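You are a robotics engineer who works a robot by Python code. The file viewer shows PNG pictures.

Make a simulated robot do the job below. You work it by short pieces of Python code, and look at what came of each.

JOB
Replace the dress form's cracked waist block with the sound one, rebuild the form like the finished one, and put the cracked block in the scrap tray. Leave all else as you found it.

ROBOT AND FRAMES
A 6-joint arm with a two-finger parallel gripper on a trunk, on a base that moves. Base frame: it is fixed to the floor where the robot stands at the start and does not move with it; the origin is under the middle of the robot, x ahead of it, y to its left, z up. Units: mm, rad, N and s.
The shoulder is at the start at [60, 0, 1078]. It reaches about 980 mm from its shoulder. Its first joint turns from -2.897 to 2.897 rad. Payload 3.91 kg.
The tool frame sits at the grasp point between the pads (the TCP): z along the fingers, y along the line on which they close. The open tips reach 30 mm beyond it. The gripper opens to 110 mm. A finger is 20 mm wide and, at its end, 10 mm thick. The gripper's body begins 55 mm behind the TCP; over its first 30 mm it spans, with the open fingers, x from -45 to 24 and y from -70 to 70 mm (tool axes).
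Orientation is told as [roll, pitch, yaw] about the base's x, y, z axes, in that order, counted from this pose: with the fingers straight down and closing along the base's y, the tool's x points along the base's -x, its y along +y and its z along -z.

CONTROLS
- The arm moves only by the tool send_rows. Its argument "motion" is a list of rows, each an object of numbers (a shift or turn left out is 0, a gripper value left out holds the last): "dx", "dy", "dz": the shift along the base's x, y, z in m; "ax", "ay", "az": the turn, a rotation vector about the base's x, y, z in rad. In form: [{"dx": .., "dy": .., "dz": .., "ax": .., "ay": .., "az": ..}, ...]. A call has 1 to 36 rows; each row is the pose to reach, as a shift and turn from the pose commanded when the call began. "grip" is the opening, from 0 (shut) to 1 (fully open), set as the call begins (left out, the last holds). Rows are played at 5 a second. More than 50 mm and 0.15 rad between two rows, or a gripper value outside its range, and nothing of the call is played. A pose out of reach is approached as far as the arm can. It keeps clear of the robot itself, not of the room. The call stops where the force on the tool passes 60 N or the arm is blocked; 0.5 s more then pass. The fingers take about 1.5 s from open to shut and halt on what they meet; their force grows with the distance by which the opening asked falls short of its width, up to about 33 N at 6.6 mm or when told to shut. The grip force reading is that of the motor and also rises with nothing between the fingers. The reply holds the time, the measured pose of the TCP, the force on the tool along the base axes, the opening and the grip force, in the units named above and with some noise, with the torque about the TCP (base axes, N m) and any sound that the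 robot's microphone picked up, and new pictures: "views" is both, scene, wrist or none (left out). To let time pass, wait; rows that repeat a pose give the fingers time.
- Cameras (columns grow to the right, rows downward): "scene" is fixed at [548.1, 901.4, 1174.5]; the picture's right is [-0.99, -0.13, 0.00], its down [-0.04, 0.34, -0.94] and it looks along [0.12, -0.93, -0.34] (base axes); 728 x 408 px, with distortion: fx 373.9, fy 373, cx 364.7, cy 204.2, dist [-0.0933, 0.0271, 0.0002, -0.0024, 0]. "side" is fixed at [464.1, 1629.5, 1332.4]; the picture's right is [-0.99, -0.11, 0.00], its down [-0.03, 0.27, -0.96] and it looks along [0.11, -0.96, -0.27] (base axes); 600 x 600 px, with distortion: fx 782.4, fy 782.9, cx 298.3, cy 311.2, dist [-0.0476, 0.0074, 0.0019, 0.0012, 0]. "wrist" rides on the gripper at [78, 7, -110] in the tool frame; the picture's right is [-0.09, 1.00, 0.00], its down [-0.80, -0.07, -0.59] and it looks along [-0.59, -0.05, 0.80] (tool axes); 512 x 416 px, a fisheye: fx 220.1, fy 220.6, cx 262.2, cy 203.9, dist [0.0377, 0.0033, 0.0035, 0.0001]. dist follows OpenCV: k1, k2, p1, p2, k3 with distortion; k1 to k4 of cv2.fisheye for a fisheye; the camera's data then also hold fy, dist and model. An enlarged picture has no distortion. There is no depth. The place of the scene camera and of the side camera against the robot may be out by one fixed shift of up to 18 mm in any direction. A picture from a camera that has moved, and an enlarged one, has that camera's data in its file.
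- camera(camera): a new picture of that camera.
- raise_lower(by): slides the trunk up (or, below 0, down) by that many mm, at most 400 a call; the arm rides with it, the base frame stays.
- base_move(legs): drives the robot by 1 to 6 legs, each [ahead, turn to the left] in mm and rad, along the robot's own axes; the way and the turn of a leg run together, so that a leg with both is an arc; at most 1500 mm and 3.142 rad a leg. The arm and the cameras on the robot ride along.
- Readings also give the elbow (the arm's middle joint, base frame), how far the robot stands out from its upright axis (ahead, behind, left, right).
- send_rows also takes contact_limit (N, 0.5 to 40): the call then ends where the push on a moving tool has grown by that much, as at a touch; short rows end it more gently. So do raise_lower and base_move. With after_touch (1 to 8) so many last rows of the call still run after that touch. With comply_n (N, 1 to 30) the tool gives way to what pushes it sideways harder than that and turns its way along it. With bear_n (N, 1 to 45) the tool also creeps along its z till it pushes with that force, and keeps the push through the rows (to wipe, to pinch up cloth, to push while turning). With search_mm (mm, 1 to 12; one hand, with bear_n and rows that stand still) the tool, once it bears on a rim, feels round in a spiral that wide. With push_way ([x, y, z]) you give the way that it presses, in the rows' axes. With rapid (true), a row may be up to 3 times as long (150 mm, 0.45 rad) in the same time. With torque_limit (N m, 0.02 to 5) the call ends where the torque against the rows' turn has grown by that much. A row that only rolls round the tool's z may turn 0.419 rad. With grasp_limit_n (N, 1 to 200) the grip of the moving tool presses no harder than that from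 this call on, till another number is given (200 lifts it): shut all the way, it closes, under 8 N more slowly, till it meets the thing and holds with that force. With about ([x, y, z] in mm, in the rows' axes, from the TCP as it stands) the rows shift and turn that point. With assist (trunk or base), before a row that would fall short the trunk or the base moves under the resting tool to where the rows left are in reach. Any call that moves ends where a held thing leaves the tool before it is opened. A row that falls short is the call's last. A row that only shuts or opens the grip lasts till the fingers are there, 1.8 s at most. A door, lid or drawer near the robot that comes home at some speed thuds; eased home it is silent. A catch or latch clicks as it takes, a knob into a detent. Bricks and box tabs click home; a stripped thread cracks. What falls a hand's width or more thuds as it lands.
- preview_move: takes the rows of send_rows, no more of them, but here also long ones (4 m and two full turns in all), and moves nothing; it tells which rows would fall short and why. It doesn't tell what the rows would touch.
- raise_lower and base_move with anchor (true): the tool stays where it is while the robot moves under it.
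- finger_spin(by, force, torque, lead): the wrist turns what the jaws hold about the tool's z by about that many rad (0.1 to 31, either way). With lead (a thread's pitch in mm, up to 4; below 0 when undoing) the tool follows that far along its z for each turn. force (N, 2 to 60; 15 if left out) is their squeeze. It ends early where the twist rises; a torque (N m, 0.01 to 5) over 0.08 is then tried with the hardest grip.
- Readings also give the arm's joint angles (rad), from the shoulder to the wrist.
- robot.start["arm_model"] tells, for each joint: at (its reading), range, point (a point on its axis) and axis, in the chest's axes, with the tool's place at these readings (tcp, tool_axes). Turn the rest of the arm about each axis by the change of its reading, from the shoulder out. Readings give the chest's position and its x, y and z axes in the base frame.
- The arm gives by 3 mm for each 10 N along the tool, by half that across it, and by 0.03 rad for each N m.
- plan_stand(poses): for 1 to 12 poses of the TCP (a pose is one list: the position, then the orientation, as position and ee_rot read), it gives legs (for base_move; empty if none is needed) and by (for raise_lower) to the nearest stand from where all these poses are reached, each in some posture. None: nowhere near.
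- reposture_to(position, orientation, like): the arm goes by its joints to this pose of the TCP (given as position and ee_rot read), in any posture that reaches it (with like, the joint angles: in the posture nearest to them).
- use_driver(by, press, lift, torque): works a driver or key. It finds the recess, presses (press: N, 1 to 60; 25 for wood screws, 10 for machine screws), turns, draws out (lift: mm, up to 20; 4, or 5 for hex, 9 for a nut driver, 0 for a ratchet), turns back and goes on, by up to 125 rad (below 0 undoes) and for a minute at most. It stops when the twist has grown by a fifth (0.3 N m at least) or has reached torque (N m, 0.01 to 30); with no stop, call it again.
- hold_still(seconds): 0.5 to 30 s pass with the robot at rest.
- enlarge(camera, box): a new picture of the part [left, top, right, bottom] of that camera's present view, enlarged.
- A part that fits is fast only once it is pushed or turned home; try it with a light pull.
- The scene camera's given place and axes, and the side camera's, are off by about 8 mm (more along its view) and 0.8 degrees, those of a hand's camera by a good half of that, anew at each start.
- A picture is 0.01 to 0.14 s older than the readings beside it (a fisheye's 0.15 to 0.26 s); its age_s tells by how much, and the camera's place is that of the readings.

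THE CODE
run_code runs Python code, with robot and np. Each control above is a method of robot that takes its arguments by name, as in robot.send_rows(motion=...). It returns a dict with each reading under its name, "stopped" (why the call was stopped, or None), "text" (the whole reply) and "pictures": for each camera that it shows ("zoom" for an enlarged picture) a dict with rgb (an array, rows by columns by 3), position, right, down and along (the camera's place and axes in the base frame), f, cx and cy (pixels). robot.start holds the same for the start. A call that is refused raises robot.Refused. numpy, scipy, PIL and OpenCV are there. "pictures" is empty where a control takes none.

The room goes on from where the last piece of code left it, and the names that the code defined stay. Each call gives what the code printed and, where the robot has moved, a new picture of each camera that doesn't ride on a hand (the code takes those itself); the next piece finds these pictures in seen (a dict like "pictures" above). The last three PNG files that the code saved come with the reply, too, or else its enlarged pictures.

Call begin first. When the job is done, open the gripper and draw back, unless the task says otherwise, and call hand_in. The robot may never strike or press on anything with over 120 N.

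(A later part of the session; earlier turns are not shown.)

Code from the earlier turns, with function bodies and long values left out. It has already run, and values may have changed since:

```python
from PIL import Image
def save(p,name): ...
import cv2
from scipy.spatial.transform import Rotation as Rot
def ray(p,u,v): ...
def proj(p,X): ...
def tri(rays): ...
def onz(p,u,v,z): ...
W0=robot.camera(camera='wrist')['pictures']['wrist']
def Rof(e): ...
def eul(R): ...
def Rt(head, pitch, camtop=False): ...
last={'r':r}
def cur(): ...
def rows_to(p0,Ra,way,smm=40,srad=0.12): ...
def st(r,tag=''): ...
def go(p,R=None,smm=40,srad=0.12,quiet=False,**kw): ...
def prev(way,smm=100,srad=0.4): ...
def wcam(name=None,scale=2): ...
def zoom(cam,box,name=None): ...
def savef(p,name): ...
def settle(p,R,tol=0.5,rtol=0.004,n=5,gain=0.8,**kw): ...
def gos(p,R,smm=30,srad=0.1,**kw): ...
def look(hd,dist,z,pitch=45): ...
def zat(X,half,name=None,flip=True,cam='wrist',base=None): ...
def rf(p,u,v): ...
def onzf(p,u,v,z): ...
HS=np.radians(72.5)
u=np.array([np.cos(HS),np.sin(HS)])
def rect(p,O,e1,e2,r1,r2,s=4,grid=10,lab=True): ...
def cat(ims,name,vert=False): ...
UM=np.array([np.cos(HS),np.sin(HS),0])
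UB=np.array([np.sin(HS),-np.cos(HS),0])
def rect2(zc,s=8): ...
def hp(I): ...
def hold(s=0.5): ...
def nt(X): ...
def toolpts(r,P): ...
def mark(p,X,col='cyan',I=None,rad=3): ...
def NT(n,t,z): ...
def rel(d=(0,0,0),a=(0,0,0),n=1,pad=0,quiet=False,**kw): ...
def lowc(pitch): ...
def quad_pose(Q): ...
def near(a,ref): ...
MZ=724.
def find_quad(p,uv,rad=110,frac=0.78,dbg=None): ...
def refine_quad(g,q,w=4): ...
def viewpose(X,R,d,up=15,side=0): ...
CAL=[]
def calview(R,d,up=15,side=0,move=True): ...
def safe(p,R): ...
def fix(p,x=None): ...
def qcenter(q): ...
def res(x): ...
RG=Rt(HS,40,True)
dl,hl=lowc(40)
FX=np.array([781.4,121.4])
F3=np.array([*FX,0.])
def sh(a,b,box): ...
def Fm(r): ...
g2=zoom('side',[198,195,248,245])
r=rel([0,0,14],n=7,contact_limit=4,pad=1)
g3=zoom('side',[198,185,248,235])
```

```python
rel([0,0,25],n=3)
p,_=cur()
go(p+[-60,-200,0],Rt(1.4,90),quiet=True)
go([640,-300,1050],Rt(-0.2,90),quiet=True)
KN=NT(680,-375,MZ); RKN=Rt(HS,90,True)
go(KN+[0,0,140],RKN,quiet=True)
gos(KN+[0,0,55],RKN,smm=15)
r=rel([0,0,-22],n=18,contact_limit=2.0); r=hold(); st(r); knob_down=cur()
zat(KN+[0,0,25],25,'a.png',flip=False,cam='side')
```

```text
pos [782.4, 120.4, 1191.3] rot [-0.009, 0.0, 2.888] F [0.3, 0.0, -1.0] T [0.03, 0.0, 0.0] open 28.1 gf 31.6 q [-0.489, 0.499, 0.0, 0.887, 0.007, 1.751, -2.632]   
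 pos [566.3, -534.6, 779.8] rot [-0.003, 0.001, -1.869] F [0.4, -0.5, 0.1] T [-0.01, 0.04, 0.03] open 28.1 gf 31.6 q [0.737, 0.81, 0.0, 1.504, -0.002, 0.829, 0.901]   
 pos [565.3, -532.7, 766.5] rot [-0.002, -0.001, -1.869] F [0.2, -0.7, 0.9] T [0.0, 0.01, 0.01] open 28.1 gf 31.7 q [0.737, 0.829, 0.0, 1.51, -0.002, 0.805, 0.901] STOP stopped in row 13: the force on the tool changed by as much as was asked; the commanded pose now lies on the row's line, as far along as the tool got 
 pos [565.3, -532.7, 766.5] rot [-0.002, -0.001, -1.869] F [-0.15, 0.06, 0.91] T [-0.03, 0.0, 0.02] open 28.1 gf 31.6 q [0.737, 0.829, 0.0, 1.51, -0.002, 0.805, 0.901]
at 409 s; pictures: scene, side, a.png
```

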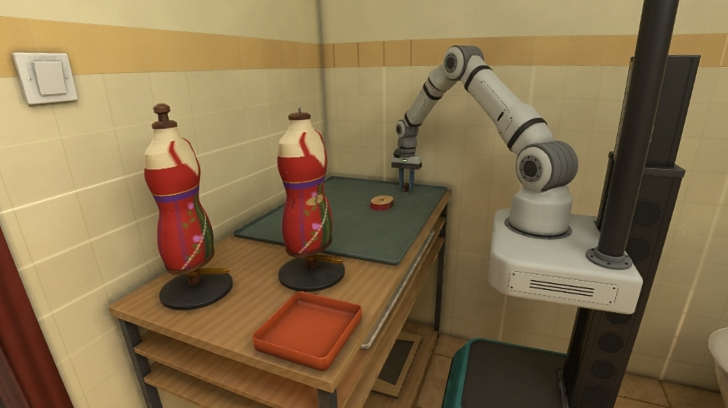

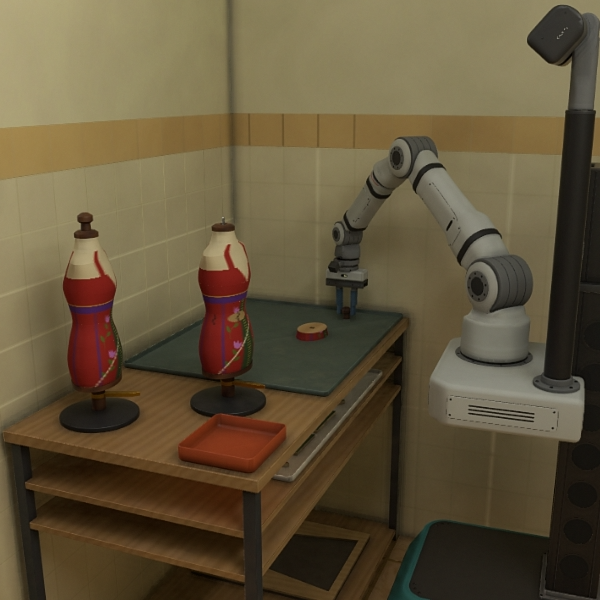

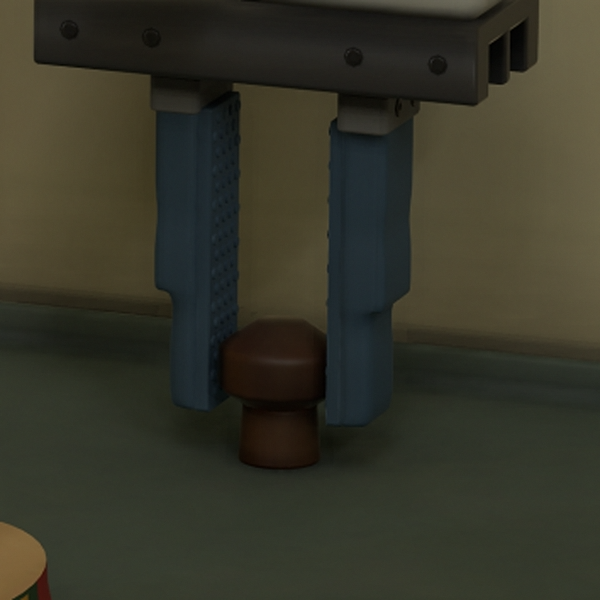

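```python
KDOWN=zoom('wrist',[212,130,312,230])
r=rel(n=1,pad=4,grip=0.45)
rel([0,0,60],n=4)
KUP=(zoom('wrist',[212,100,312,200]),cur())
go([600,-350,950],RKN,quiet=True)
go([660,-200,1100],RG,quiet=True,grip=0.75)
go(F3-UM*100+[0,0,1175],RG,quiet=True)
PV=[]
for off in (-UM*20,-UM*70+UB*30,UM*25-UB*20):
    go(F3+off+[0,0,1170],RG,quiet=True,smm=15); r=hold()
    PV.append((fix(zat([*FX,1108],43)),r))
cat([Image.fromarray(k['rgb']).point(lambda v:min(255,int(v*1.5))) for k,_ in PV],'a.png')
zat(KN+[0,0,25],25,'b.png',flip=False,cam='side')
```

```text
pos [565.4, -532.8, 766.3] rot [-0.002, -0.001, -1.869] F [-0.08, -0.1, 0.21] T [-0.03, -0.02, 0.0] open 49.3 gf 0.1 q [0.737, 0.829, 0.0, 1.51, -0.002, 0.805, 0.901]   
 pos [566.7, -532.0, 827.0] rot [-0.002, -0.001, -1.869] F [-0.9, 0.0, -0.3] T [0.03, 0.01, -0.02] open 49.3 gf 0.2 q [0.737, 0.737, 0.0, 1.494, -0.002, 0.913, 0.901]
at 424 s; pictures: scene, side, a.png, b.png
```

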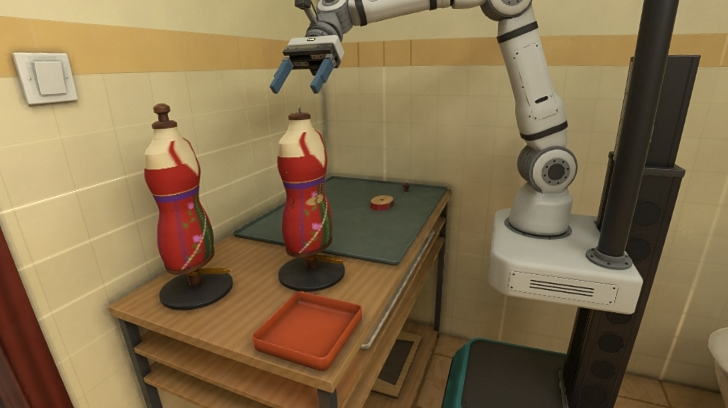

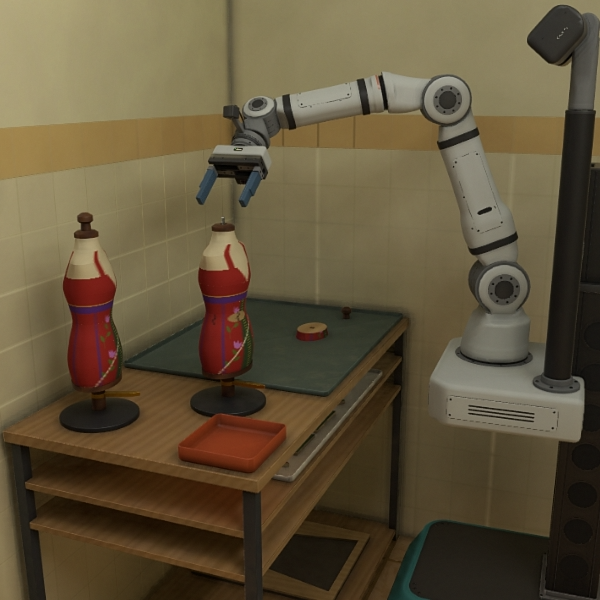

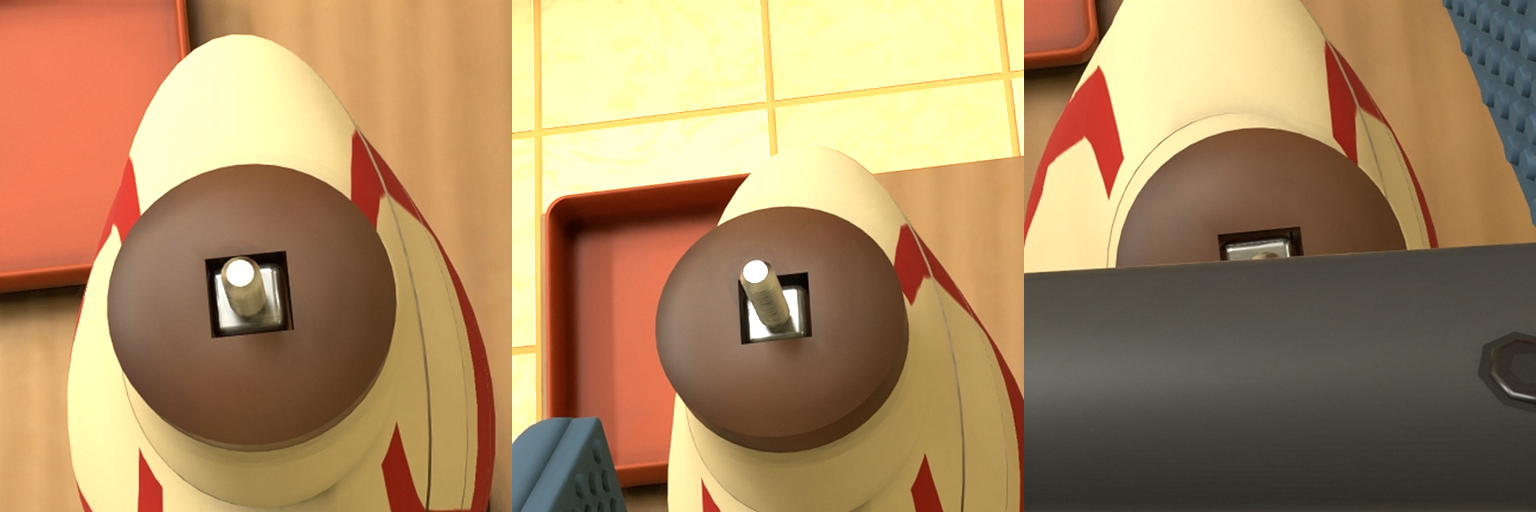

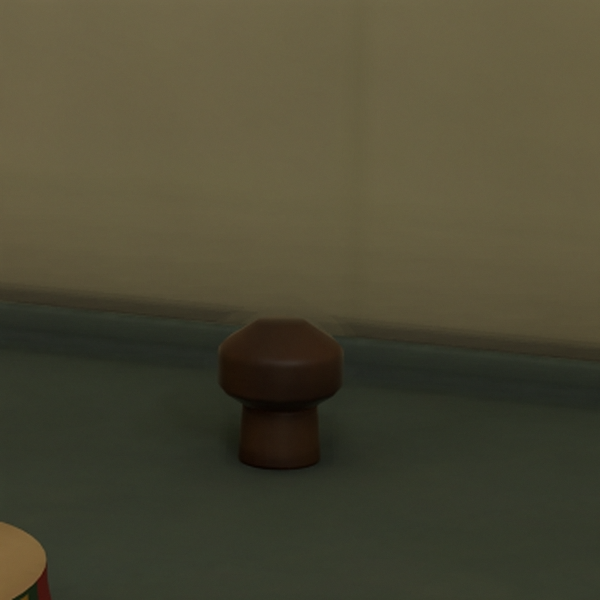

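```python
def find_tip(p,uv,rad=60):
    g=p['rgb'].astype(np.float32).min(2); H,Wd=g.shape; yy,xx=np.mgrid[:H,:Wd]
    g=cv2.GaussianBlur(g,(0,0),1.0); m=np.hypot(xx-uv[0],yy-uv[1])<rad
    best=None
    for rr in (8,10,12,14,16,18):
        k=np.hypot(*np.mgrid[-26:27,-26:27]); ker=(k<rr)/(k<rr).sum()-((k>=rr)&(k<rr+4))/((k>=rr)&(k<rr+4)).sum()
        c=cv2.filter2D(g,-1,ker.astype(np.float32)); c[~m]=-1e9
        iy,ix=np.unravel_index(np.argmax(c),c.shape)
        if best is None or c[iy,ix]>best[0]:
            dx=(c[iy,ix-1]-c[iy,ix+1])/2/(c[iy,ix-1]-2*c[iy,ix]+c[iy,ix+1]); dy=(c[iy-1,ix]-c[iy+1,ix])/2/(c[iy-1,ix]-2*c[iy,ix]+c[iy+1,ix])
            best=(c[iy,ix],np.array([ix+dx,iy+dy]),rr)
    return best[1],best[0],best[2]
t0=find_tip(PV[0][0],(240,272),15); t1=find_tip(PV[1][0],(244,271),15); print(t0,t1)
print('tip',tri([ray(PV[0][0],*t0[0]),ray(PV[1][0],*t1[0])]))
def gch(p): return cv2.GaussianBlur(p['rgb'][...,0].astype(np.float32),(0,0),0.8)
q0=refine_quad(gch(PV[0][0]),np.array([(205,259),(286,250),(293,329),(212,338.)]),w=2.5)
q1=refine_quad(gch(PV[1][0]),np.array([(226,281),(296,272),(300,336),(230,344.)]),w=2.5)
print(q0,q1)
Q=[tri([ray(PV[0][0],*a),ray(PV[1][0],*b)])[0] for a,b in zip(q0,q1)]; c,a,L=quad_pose(Q); print(c,np.degrees(near(a,HS)),L)
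for z in (1102,1103,1104):
    c,a,L=quad_pose([onz(PV[0][0],*x,z) for x in q0]); print(c,np.degrees(near(a,HS)),L)
print(onz(PV[0][0],*t0[0],1117),onz(PV[1][0],*t1[0],1117))
```

```text
(array([239.37, 272.15]), np.float32(93.71049), 14) (array([243.04, 271.12]), np.float32(150.34239), 12)
tip (array([ 781.15,  121.55, 1114.67]), [0.2, 0.2])
[[204.43 258.82]
 [285.3  250.24]
 [293.76 329.3 ]
 [211.28 337.92]] [[225.69 285.05]
 [295.23 269.83]
 [299.68 336.82]
 [228.8  343.99]]
[ 781.58  121.7  1100.67] 73.7026464091819 [13.94 12.58 12.73 14.08]
[ 781.84  121.38 1102.  ] 74.4194340031642 [12.71 12.72 12.76 12.72]
[ 781.81  121.12 1103.  ] 74.41943400316413 [12.64 12.65 12.7  12.66]
[ 781.78  120.86 1104.  ] 74.41943400316417 [12.58 12.58 12.63 12.59]
[ 781.29  120.94 1117.  ] [ 781.02  120.08 1117.  ]
at 424 s; pictures: none, as the robot has not moved
```

```python
Ps=[];Ms=[]
for z,r,q in CAL:
    p=fix(z); R_=Rof(r['ee_rot']); Ps.append((p['position']-r['position'])@R_); Ms.append(R_.T@np.array([p['right'],p['down'],p['along']]).T)
CP=np.mean(Ps,0); CM=Rot.from_matrix(np.array(Ms)).mean().as_matrix(); print(CP,np.std(Ps,0))
def tcam(z,r=None):
    r=r or last['r']; R_=Rof(r['ee_rot']); q=dict(z); q['position']=np.array(r['position'])+R_@CP; q['right'],q['down'],q['along']=(R_@CM).T; return q
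def wz(X,half=43):
    r=last['r']; b=tcam(W0,r); uv=proj(b,X)[0]
    l=int(np.clip(uv[0]-half,0,512-2*half)); t=int(np.clip(uv[1]-half,0,416-2*half))
    return tcam(zoom('wrist',[l,t,l+2*half,t+2*half]),r)
def trunk(by,quiet=False,**kw):
    r=robot.raise_lower(by=float(by),**kw); last['r']=r
    if not quiet or r['stopped']: st(r,'trunk %.1f'%r['chest position'][2])
    return r
def setyaw(deg):
    global HS,UM,UB,RG,u
    HS=np.radians(deg); UM=np.array([np.cos(HS),np.sin(HS),0]); UB=np.array([np.sin(HS),-np.cos(HS),0]); RG=Rt(HS,40,True); u=UM[:2]
setyaw(73.5); F3=np.array([781.2,121.4,0]); FX=F3[:2]; TIPZ=1115.
def tip_rel():
    r=hold(); X=F3+[0,0,TIPZ]; z=wz(X); t,s,rr=find_tip(z,proj(z,X)[0],45); P=onz(z,*t,TIPZ); d=P-r['position']
    return np.array([d@UB,d@UM-dl]),z,t,s
trunk(120)
go(F3-UM*dl+[0,0,1175],RG,smm=15,grip=1.0); rel(n=1,pad=2)
for by in (0,40,-40,-30,30):
    if by: trunk(by,contact_limit=3)
    e,z,t,s=tip_rel(); print(e,t,s,last['r']['time_s'])
save(z,'a.png')
```

```text
[  76.16    6.25 -101.  ] [1.11 1.49 0.92]
trunk 1077.5 pos [769.2, 151.1, 1288.7] rot [0.0, 0.873, -1.88] F [0.1, 0.8, 0.4] T [-0.02, -0.01, -0.03] open 82.2 gf 0.0 q [-0.293, 0.241, 0.0, 1.525, 0.892, 1.164, 1.656]   
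 pos [776.5, 107.4, 1176.5] rot [-0.001, 0.875, -1.855] F [0.0, -0.2, 0.4] T [-0.02, -0.03, 0.02] open 110.0 gf 0.1 q [-0.202, 0.335, 0.0, 1.709, 0.995, 1.091, 1.333]   
 pos [776.7, 107.4, 1176.8] rot [0.0, 0.874, -1.85] F [-0.04, 0.01, 0.17] T [-0.02, -0.03, -0.01] open 110.0 gf 0.1 q [-0.202, 0.335, 0.0, 1.709, 0.993, 1.091, 1.335]   
[ 0.52 -1.23] [258.14 253.07] 68.35193 429.2
trunk 1117.4 pos [777.0, 107.2, 1216.5] rot [-0.001, 0.875, -1.855] F [-0.3, -0.1, 0.1] T [0.0, -0.01, 0.01] open 110.0 gf 0.1 q [-0.202, 0.335, 0.0, 1.707, 0.993, 1.093, 1.337]   
[ 0.45 -1.31] [261.21 256.18] 50.493237 432.7
trunk 1080.7 pos [776.7, 107.5, 1176.5] rot [-0.001, 0.875, -1.855] F [0.7, -0.4, 0.9] T [0.04, 0.0, -0.01] open 110.0 gf 0.1 q [-0.202, 0.34, 0.0, 1.712, 0.997, 1.087, 1.328]   
[ 0.03 -1.26] [254.89 253.52] 70.44489 436.3
trunk 1050.4 pos [777.4, 108.2, 1146.0] rot [-0.001, 0.875, -1.855] F [-0.1, 0.9, 0.5] T [-0.01, 0.02, 0.0] open 110.0 gf 0.0 q [-0.202, 0.339, 0.0, 1.709, 0.995, 1.089, 1.332]   
[-0.05 -1.29] [254.66 252.19] 87.89949 439.3
trunk 1077.0 pos [777.3, 106.7, 1175.9] rot [-0.001, 0.875, -1.855] F [-0.1, 0.2, 0.1] T [-0.02, -0.02, 0.02] open 110.0 gf 0.1 q [-0.202, 0.337, 0.0, 1.71, 0.995, 1.091, 1.332]   
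[ 0.48 -1.  ] [263.36 256.52] 73.30799 442.2
at 442 s; pictures: scene, side, a.png
```

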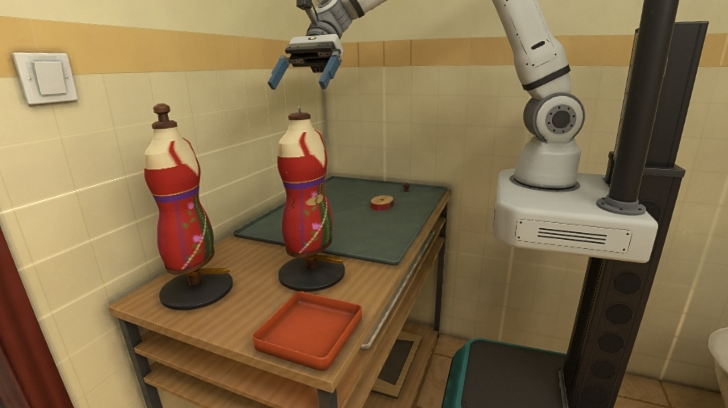

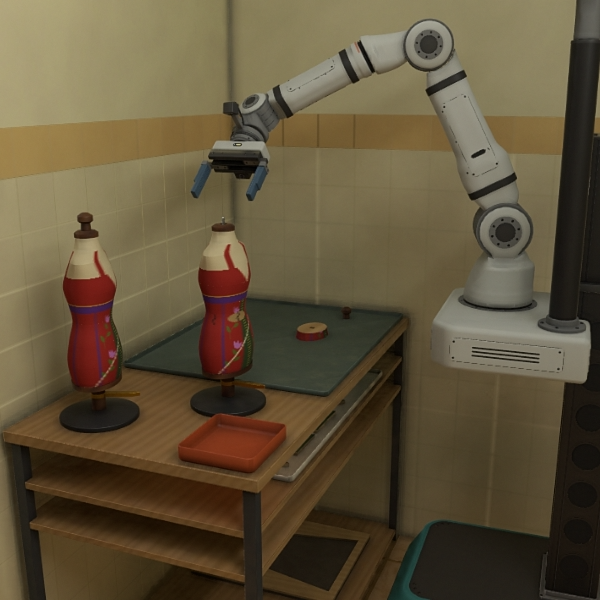

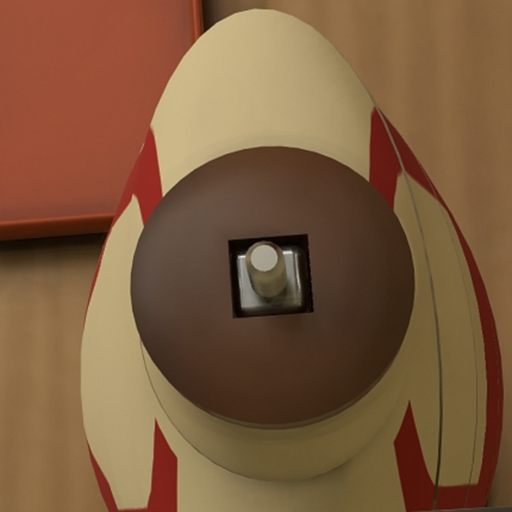

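```python
rel(n=1,pad=1,grip=0.56,quiet=True)
trunk(1116.6-last['r']['position'][2],contact_limit=3)
r=hold(); st(r)
z=wz(F3+[0,0,1100],55); save(z,'a.png')
zoom('scene',[255,85,355,142],'b.png')
```

```text
trunk 1022.4 pos [777.1, 106.4, 1116.9] rot [-0.001, 0.875, -1.855] F [-0.1, -0.1, 0.3] T [-0.01, -0.01, -0.02] open 61.3 gf 0.0 q [-0.202, 0.339, 0.0, 1.714, 0.997, 1.087, 1.326]   
 pos [777.3, 106.4, 1116.6] rot [-0.001, 0.875, -1.855] F [0.25, 0.12, -0.01] T [0.02, 0.04, -0.01] open 61.3 gf 0.0 q [-0.202, 0.339, 0.0, 1.714, 0.997, 1.087, 1.325]
at 449 s; pictures: scene, side, a.png, b.png
```

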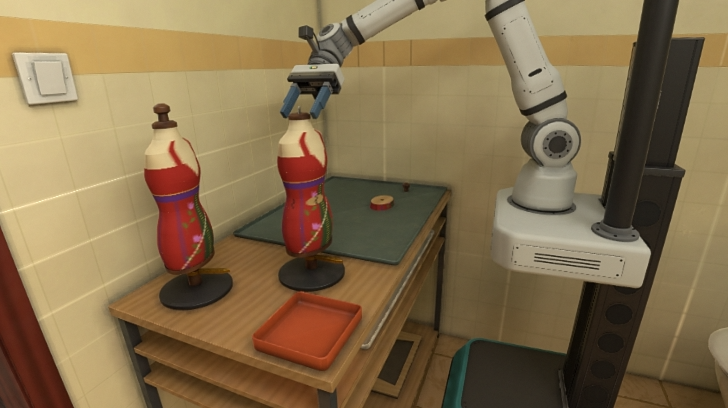

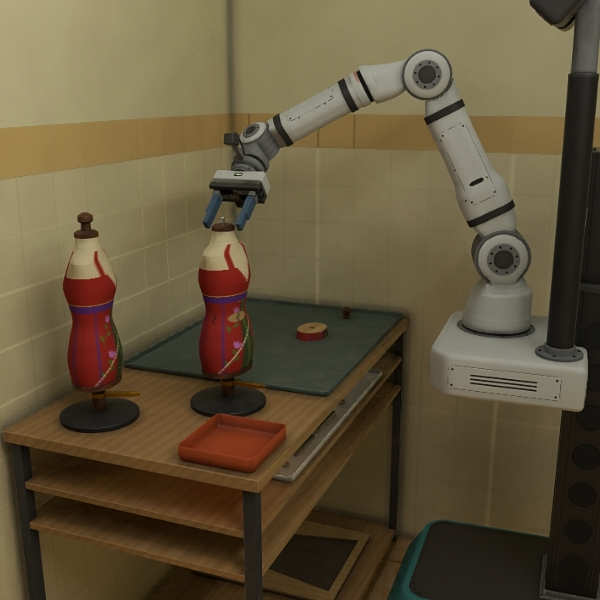

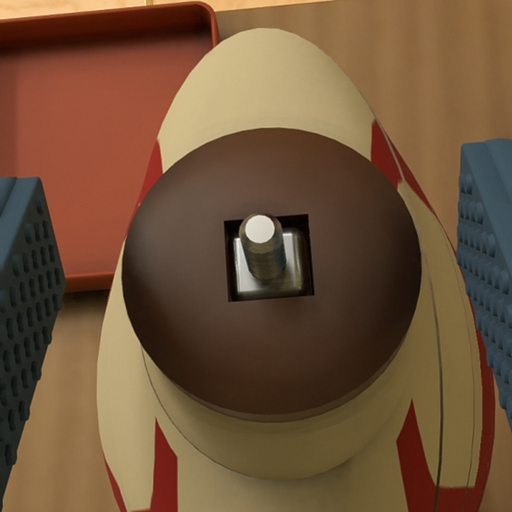

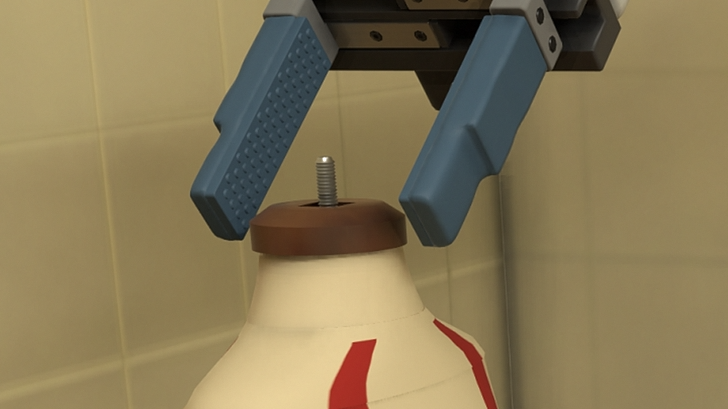

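```python
def relieve(tol=0.8,n=5,kz=0.0):
    for i in range(n):
        r=hold(0.6); F=Fm(r)
        if np.hypot(F[0],F[1])<tol and (kz==0 or abs(F[2])<1.5): break
        rel(np.clip(F*[0.12,0.12,kz],-0.7,0.7),n=1,pad=2,quiet=True)
    st(last['r'],'relieved')
rel(UB*1.3-UM*1.2,n=1,pad=2)
r=rel(n=1,pad=6,grip=0.0,grasp_limit_n=20)
relieve()
z=wz(F3+[0,0,1100],55); save(z,'a.png')
trunk(8,contact_limit=4); r=hold(); st(r)
zoom('scene',[255,85,355,142],'b.png')
```

```text
pos [777.4, 104.9, 1117.5] rot [-0.001, 0.875, -1.855] F [-0.06, 0.23, 0.32] T [-0.04, -0.02, -0.01] open 61.3 gf 0.0 q [-0.199, 0.34, 0.0, 1.712, 0.997, 1.089, 1.323]   
 pos [777.9, 104.8, 1117.8] rot [-0.001, 0.875, -1.855] F [0.02, -0.2, 0.47] T [0.02, 0.0, -0.01] open 44.4 gf 19.0 q [-0.199, 0.342, 0.0, 1.71, 0.997, 1.091, 1.325]   
relieved pos [777.9, 104.8, 1117.8] rot [-0.001, 0.875, -1.855] F [0.06, 0.07, 0.96] T [0.0, -0.02, 0.02] open 44.1 gf 18.8 q [-0.199, 0.342, 0.0, 1.71, 0.997, 1.091, 1.325]   
trunk 1025.1 pos [777.4, 104.6, 1125.3] rot [-0.003, 0.875, -1.855] F [-0.6, -0.8, -0.4] T [-0.02, -0.03, -0.01] open 44.9 gf 19.0 q [-0.199, 0.34, 0.0, 1.703, 0.991, 1.096, 1.333]   
 pos [777.4, 104.6, 1125.4] rot [-0.001, 0.875, -1.855] F [-0.39, -0.04, -0.17] T [0.01, 0.02, 0.01] open 44.6 gf 18.9 q [-0.199, 0.34, 0.0, 1.703, 0.991, 1.096, 1.333]
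at 454 s; pictures: scene, side, a.png, b.png
```

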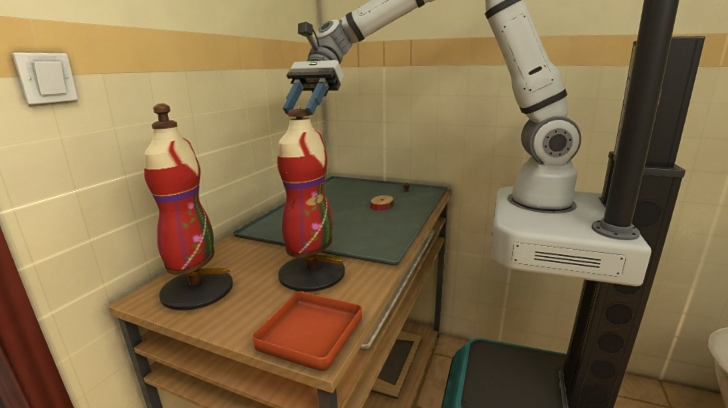

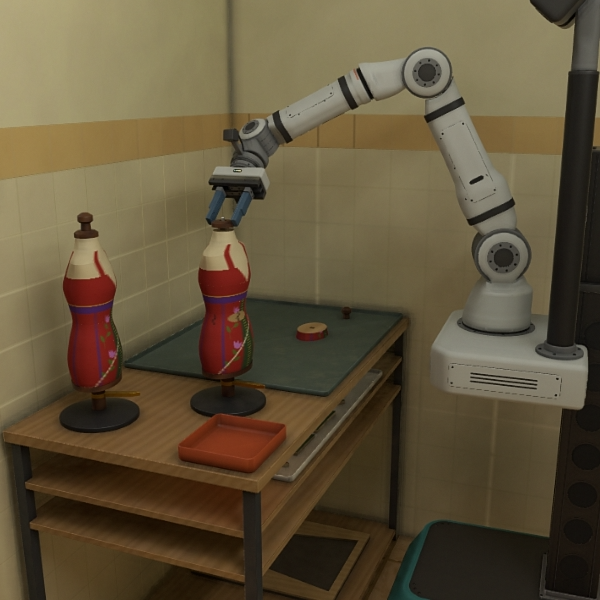

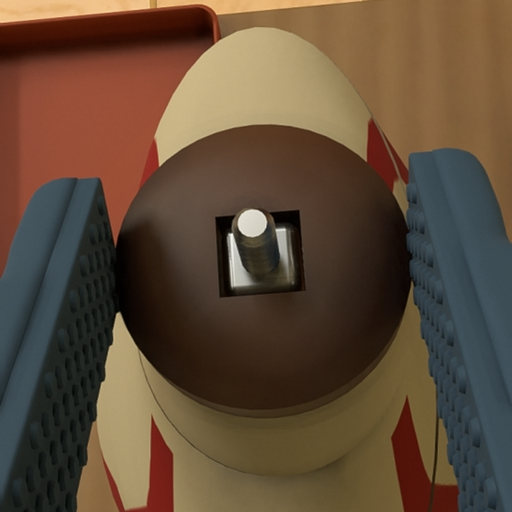

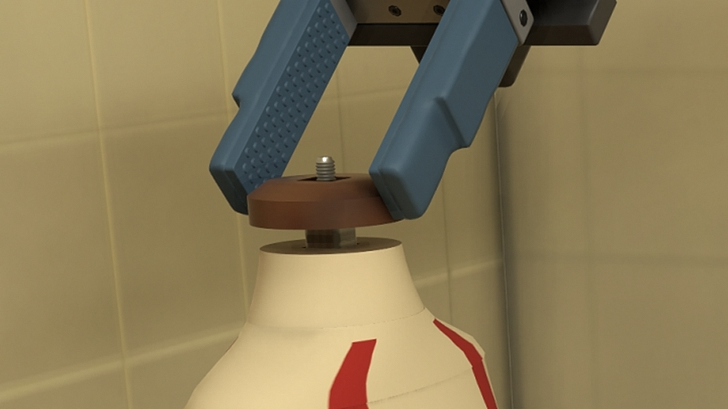

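```python
CH_HI=1079.; CH_LO=900.
def chest(): return last['r']['chest position'][2]
def tz(): return last['r']['position'][2]
def slotR(dh): return Rt(HS+dh,40,True)
def slot_tcp(n,t,dh,h):
    um=np.array([np.cos(HS+dh),np.sin(HS+dh),0]); return NT(n,t,MZ)-um*dl+[0,0,hl+h]
def check_hold(o0):
    o=last['r']['opening']; assert abs(o-o0)<2.5 and last['r']['grip_force']>8,('lost?',o0,o)
LOG={}
def to_slot(name,n,t,dh=0.):
    o0=last['r']['opening']
    r=go(NT(700,10,tz()),RG,smm=25,quiet=True); assert not r['stopped']; check_hold(o0)
    r=trunk(CH_LO-chest(),quiet=True); assert not r['stopped']
    r=go(slot_tcp(n,t,dh,90),slotR(dh),smm=25,srad=0.08,quiet=True); assert not r['stopped']; check_hold(o0)
    r=go(slot_tcp(n,t,dh,14),slotR(dh),smm=12,quiet=True); assert not r['stopped']; check_hold(o0)
    r=rel([0,0,-20],n=16,contact_limit=2.0,quiet=True); r=hold(); st(r,'down'); assert Fm(r)[2]>-0.3
    LOG.setdefault(name,{}).update(slot=(n,t,dh),down=cur(),open=o0)
def release_up(name,margin=22):
    o0=last['r']['opening']
    LOG[name]['zdown']=wz(cur()[0]+cur()[1][:,2]*20,70)
    r=rel(n=1,pad=3,grip=float(min(1,(o0+margin)/110)),quiet=True)
    r=rel([0,0,60],n=6,quiet=True); hold()
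    n,t,dh=LOG[name]['slot']; z=wz(NT(n,t,MZ+20),90); return z
LOG['collar']={'z_on':z}
trunk(1162-tz(),contact_limit=4); hold(); LOG['collar']['lift']=(cur(),wz(cur()[0]+UM*dl+[0,0,-12],55))
PZ=wz(F3+[0,0,1100],55)
to_slot('collar',610,150)
zoom('scene',[330,205,420,265],'b.png')
z=release_up('collar'); save(z,'a.png')
```

```text
trunk 1061.7 pos [778.2, 106.3, 1161.4] rot [-0.001, 0.875, -1.855] F [-0.7, 1.0, 0.6] T [0.04, 0.0, 0.01] open 44.8 gf 19.4 q [-0.199, 0.339, 0.0, 1.702, 0.991, 1.098, 1.337]   
 pos [621.3, -25.1, 751.5] rot [0.0, 0.87, -1.853] F [0.1, 0.0, 0.8] T [0.01, 0.01, -0.05] open 44.3 gf 18.9 q [0.155, 0.546, 0.0, 2.288, 1.225, 0.939, 0.382] STOP stopped in row 14: the force on the tool changed by as much as was asked; the commanded pose now lies on the row's line, as far along as the tool got 
down pos [621.6, -24.2, 751.2] rot [0.0, 0.869, -1.853] F [0.51, -0.3, 0.84] T [-0.02, 0.05, -0.01] open 44.3 gf 19.1 q [0.154, 0.546, 0.0, 2.288, 1.227, 0.937, 0.382]
at 474 s; pictures: scene, side, b.png, a.png
```

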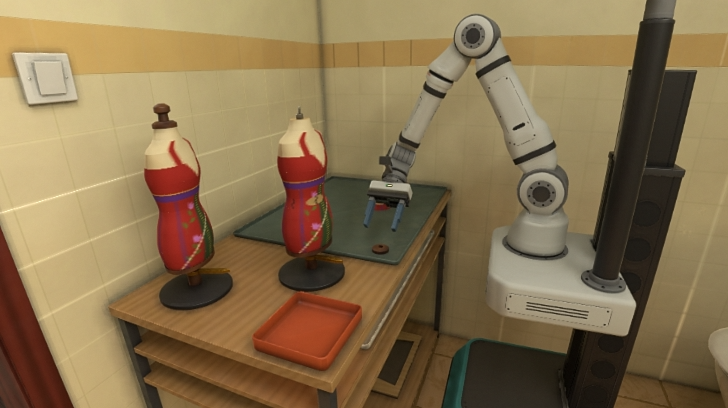

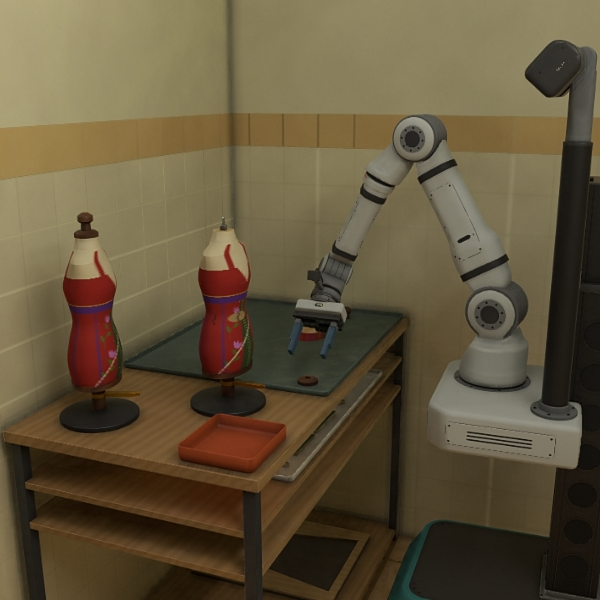

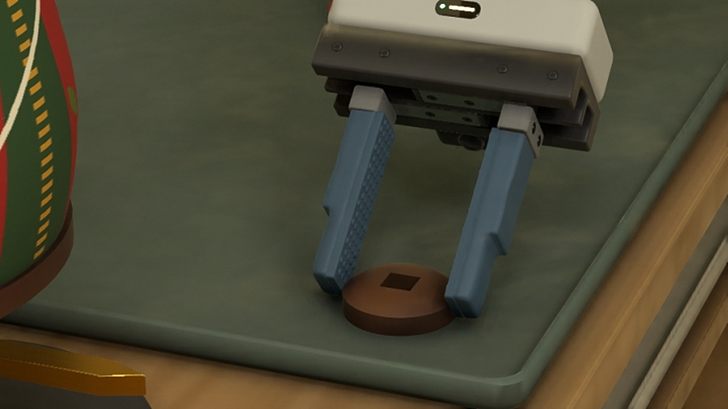

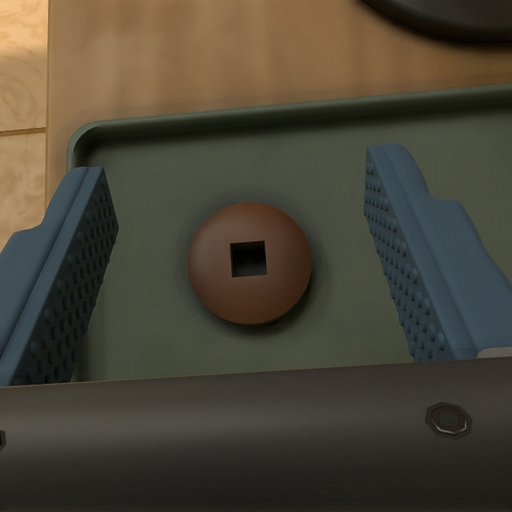

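```python
zo=LOG['collar']['z_on']; q=refine_quad(gch(zo),np.array([(216,217),(299,209),(305,291),(219,297.)]),w=2.5)
c,a,L=quad_pose([onz(zo,*x,1101.7) for x in q]); d=c-np.array([777.9,104.8,1117.8]); print(d@UB,d@UM-dl,np.degrees(near(a,HS)),L)
BOFF=float(d@UB)
def to_hover(grip=None,z=1175.):
    kw={} if grip is None else dict(grip=grip)
    p,_=cur()
    if p[2]<960:
        r=go(NT(700,10,max(p[2],860)+40),RG,smm=30,srad=0.1,quiet=True,**kw); assert not r['stopped']
        r=trunk(CH_HI-chest(),quiet=True)
        r=go(NT(700,10,z),RG,smm=30,quiet=True)
    elif abs(chest()-CH_HI)>30: raise Exception('state')
    r=go(F3-UM*dl-UB*BOFF+[0,0,z],RG,smm=20,quiet=True,**kw); assert not r['stopped']
def align_open(tgt=-1.0,tol=0.5):
    for i in range(5):
        e,z,t,s=tip_rel(); e=e-[BOFF,tgt]; a=Rot.from_matrix(RG@cur()[1].T).as_rotvec(); print('tip err',e,round(float(s)),'rot err',np.round(a*1000))
        assert s>25
        if np.abs(e).max()<tol and np.abs(a).max()<0.007: break
        rel((UB*e[0]+UM*e[1])*0.9,a=a*0.7*(np.abs(a).max()>0.005),n=2,pad=2,quiet=True)
    return z
to_hover(grip=0.65); z=align_open(); save(z,'a.png')
rect(z,F3+[0,0,1088],UB,UM,(-30,30),(-30,30),s=12,grid=5).save('b.png')
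zoom('scene',[255,85,355,142],'c.png')
```

```text
-1.2565705126854632 1.5843272534131287 74.31136238523 [12.83 12.9  12.88 12.81]
tip err [-1.37  0.7 ] 72 rot err [-4. -4. -8.]
tip err [0.02 0.2 ] 68 rot err [ 4.  5. -0.]
at 485 s; pictures: scene, side, a.png, b.png, c.png
```

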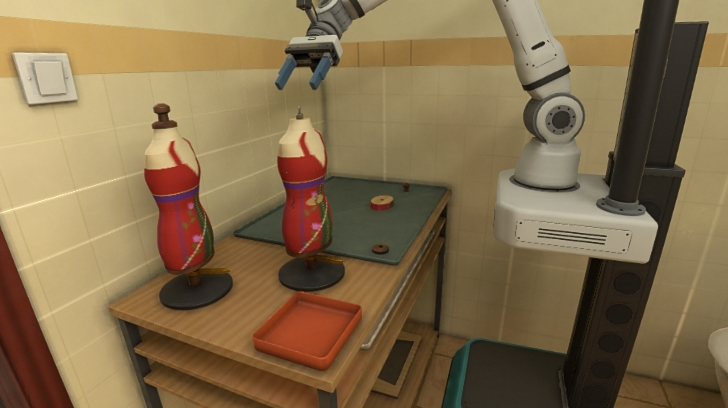

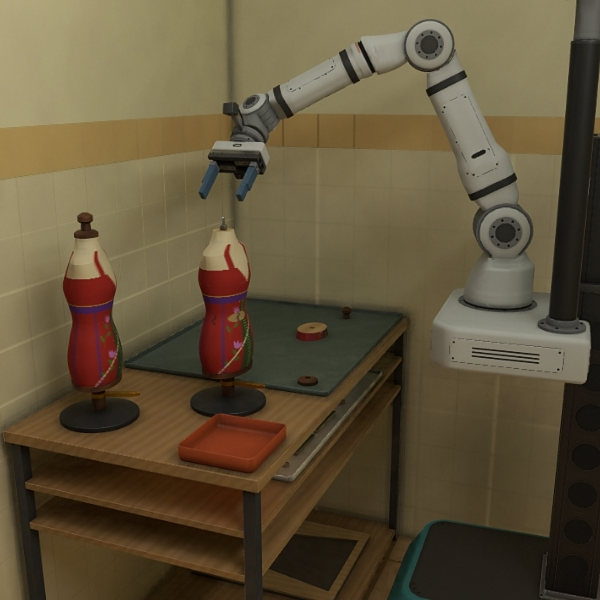

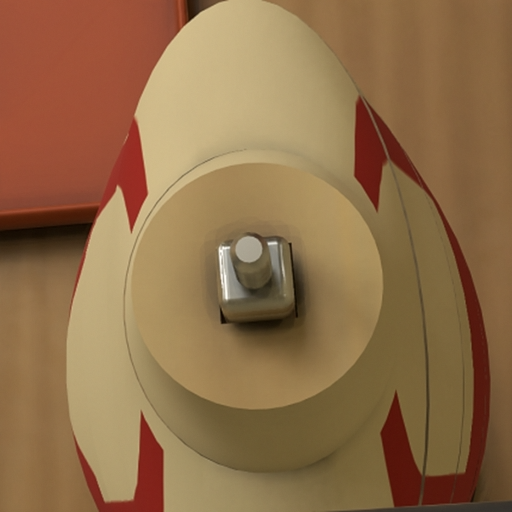

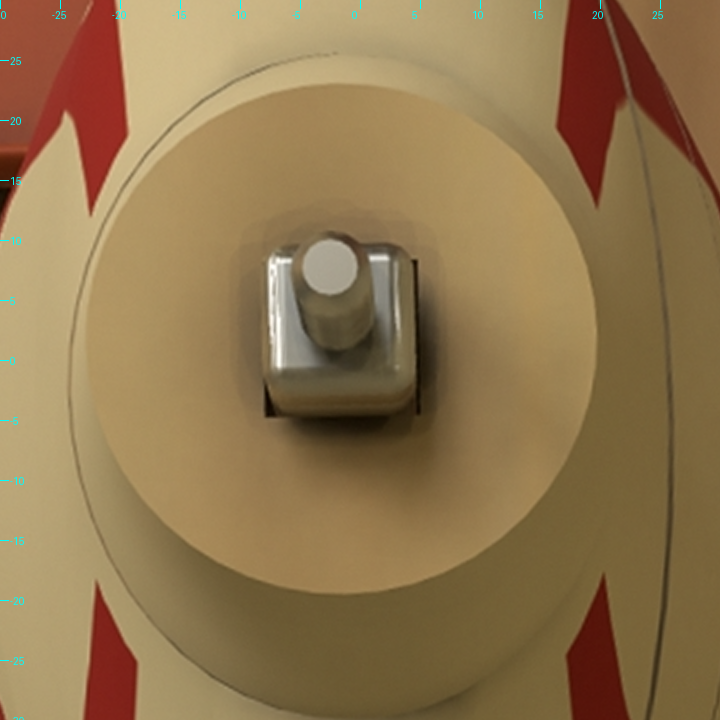

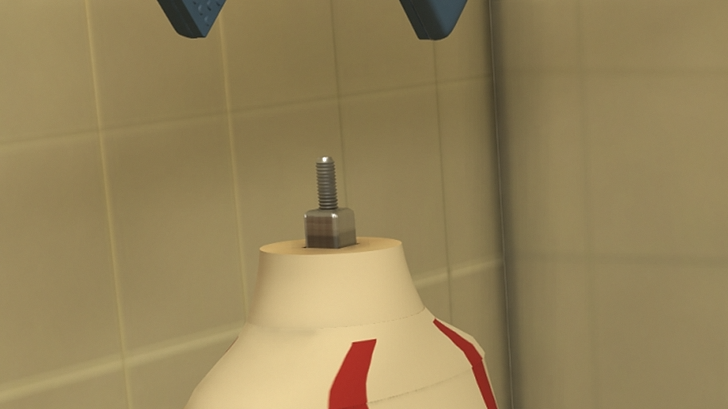

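```python
setyaw(74.1)
SC=robot.camera(camera='scene')['pictures']['scene']
def scene_at(zc,name=None,w=50):
    v=128+(1080-zc)*0.455; uu=301+(1080-zc)*0.028
    return zoom('scene',[uu-w,v-w*0.56,uu+w,v+w*0.56],name)
def descend(bottom,h=2.0):
    r=trunk(bottom+h+hl+0.5-tz(),contact_limit=3,quiet=True); assert not r['stopped']
    r=hold(); st(r,'at grip height')
descend(1068)
save(wz(F3+[0,0,1078],60),'a.png'); scene_at(1075,'b.png')
```

```text
at grip height pos [778.4, 106.2, 1096.6] rot [0.009, 0.87, -1.854] F [-0.14, -0.07, -0.66] T [0.01, 0.01, -0.02] open 71.6 gf 0.0 q [-0.204, 0.337, 0.0, 1.714, 0.993, 1.075, 1.33]
at 491 s; pictures: scene, side, a.png, b.png
```

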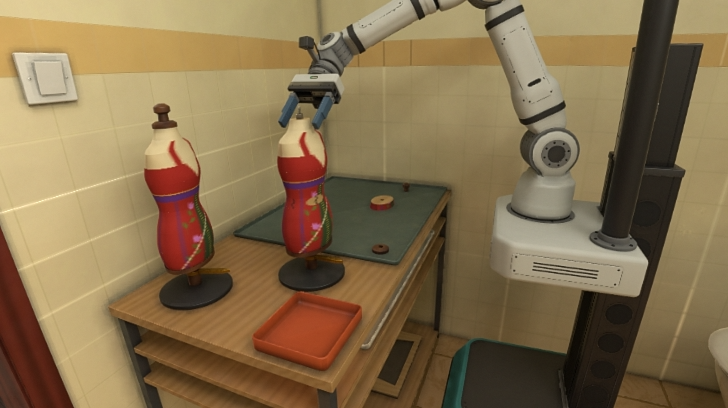

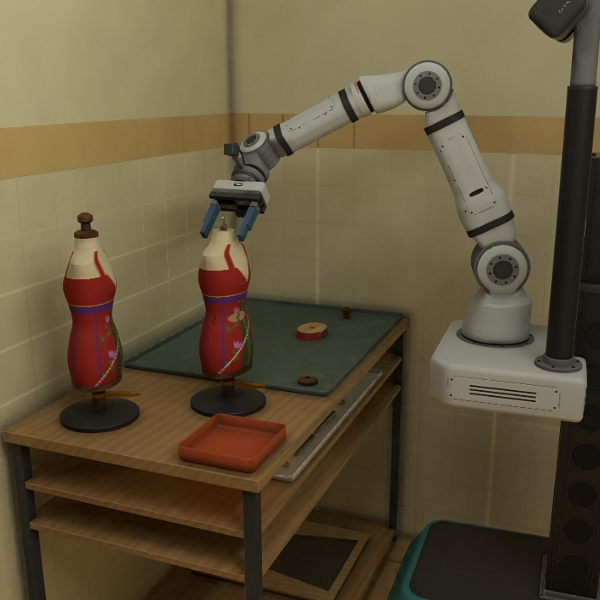

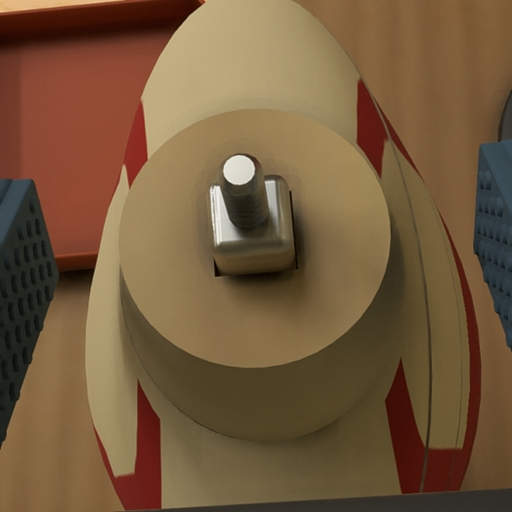

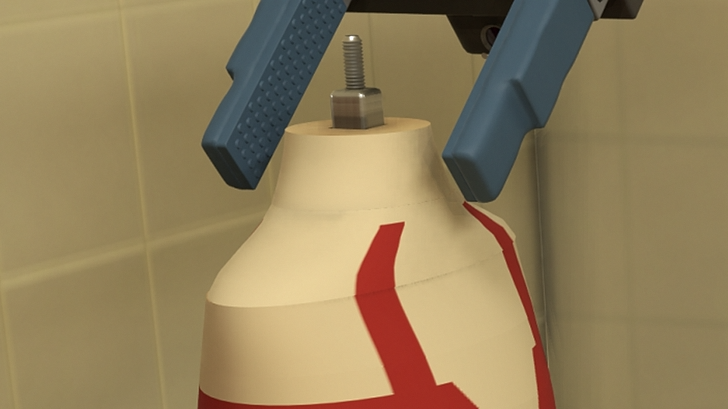

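```python
def grip_lift(name,bottom,force=20):
    r=rel(n=1,pad=6,grip=0.0,grasp_limit_n=force,quiet=True)
    relieve()
    LOG[name]={'on':cur(),'z_on':wz(F3+[0,0,bottom+15],70)}
    r=trunk(8,contact_limit=5,quiet=True); r=hold(); st(r,'lifted 8')
    save(wz(F3+[0,0,bottom+20],75),'a.png'); scene_at(bottom+10,'b.png')
grip_lift('neck',1068)
```

```text
relieved pos [777.9, 106.4, 1096.7] rot [0.008, 0.87, -1.854] F [-0.62, 0.37, 0.96] T [0.0, -0.02, 0.05] open 48.4 gf 19.5 q [-0.204, 0.337, 0.0, 1.714, 0.993, 1.077, 1.33]   
lifted 8 pos [778.7, 107.3, 1104.6] rot [0.006, 0.869, -1.853] F [-0.57, 0.23, -0.38] T [0.01, 0.04, 0.02] open 48.4 gf 19.5 q [-0.204, 0.339, 0.0, 1.712, 0.993, 1.077, 1.333]
at 496 s; pictures: scene, side, a.png, b.png
```

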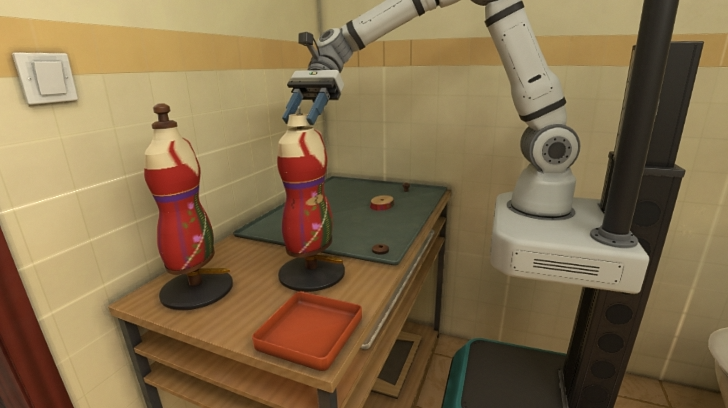

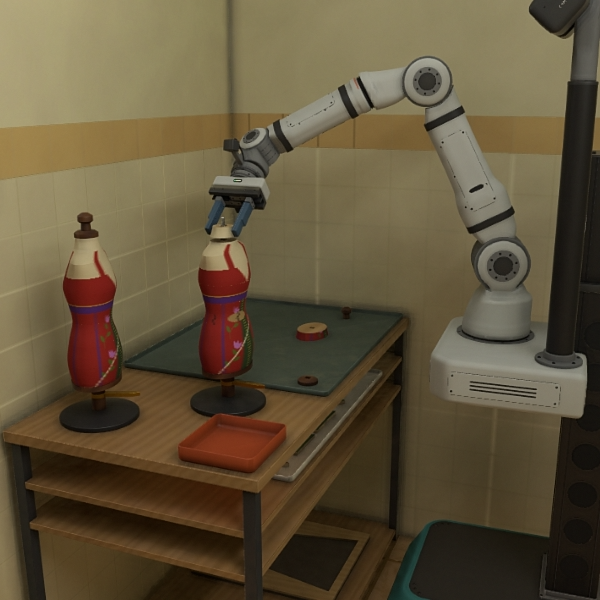

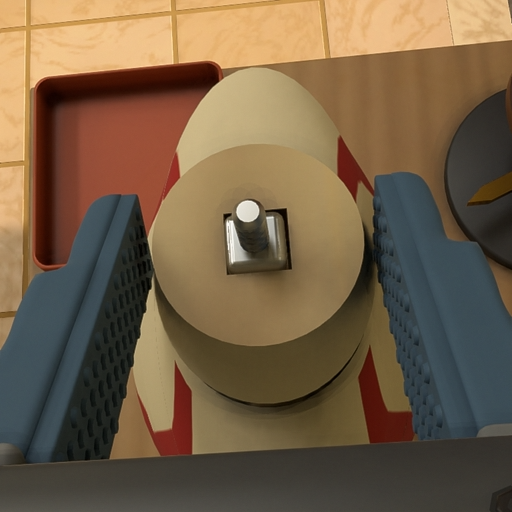

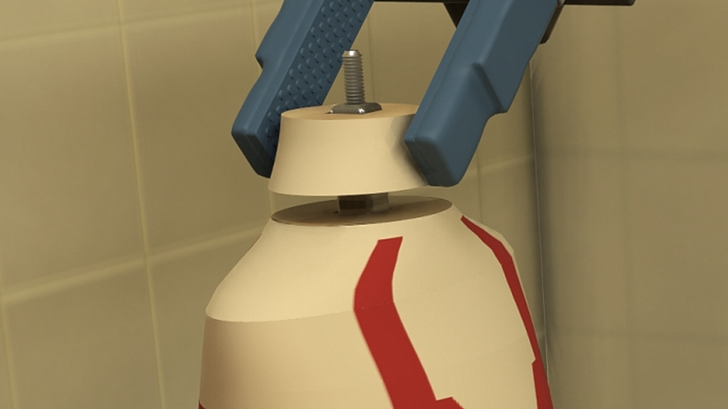

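```python
def lift_off(name):
    o0=last['r']['opening']
    r=trunk(1162-tz(),contact_limit=5,quiet=True); assert not r['stopped']; r=hold(); st(r,'clear'); check_hold(o0)
    LOG[name]['lift']=(cur(),wz(cur()[0]+UM*dl+[0,0,-8],55))
lift_off('neck'); to_slot('neck',612,62); z=release_up('neck'); save(z,'c.png')
to_hover(grip=0.8); align_open(); descend(1048)
save(wz(F3+[0,0,1058],90),'a.png'); scene_at(1055,'b.png')
```

```text
clear pos [777.7, 106.9, 1162.0] rot [0.008, 0.869, -1.853] F [0.18, -0.11, 0.3] T [-0.02, 0.0, 0.02] open 48.4 gf 19.3 q [-0.204, 0.337, 0.0, 1.71, 0.993, 1.077, 1.332]   
 pos [604.7, -110.8, 751.0] rot [0.003, 0.874, -1.847] F [0.5, -1.1, 0.8] T [0.0, 0.02, -0.02] open 48.4 gf 19.0 q [0.367, 0.574, 0.0, 2.21, 1.014, 1.03, 0.398] STOP stopped in row 12: the force on the tool changed by as much as was asked; the commanded pose now lies on the row's line, as far along as the tool got 
down pos [604.6, -110.7, 751.0] rot [0.003, 0.874, -1.847] F [0.16, -0.49, 1.05] T [0.01, 0.03, 0.01] open 48.4 gf 19.9 q [0.367, 0.574, 0.0, 2.21, 1.014, 1.03, 0.396]   
tip err [0.67 0.27] 70 rot err [-1.  1. -1.]
tip err [-0.31 -0.23] 71 rot err [-1.  1. -1.]
at grip height pos [778.0, 106.4, 1078.6] rot [0.001, 0.874, -1.847] F [-0.2, -0.03, -0.15] T [-0.03, -0.01, 0.0] open 88.4 gf 0.0 q [-0.201, 0.346, 0.0, 1.705, 0.997, 1.091, 1.323]
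at 535 s; pictures: scene, side, c.png, a.png, b.png
```

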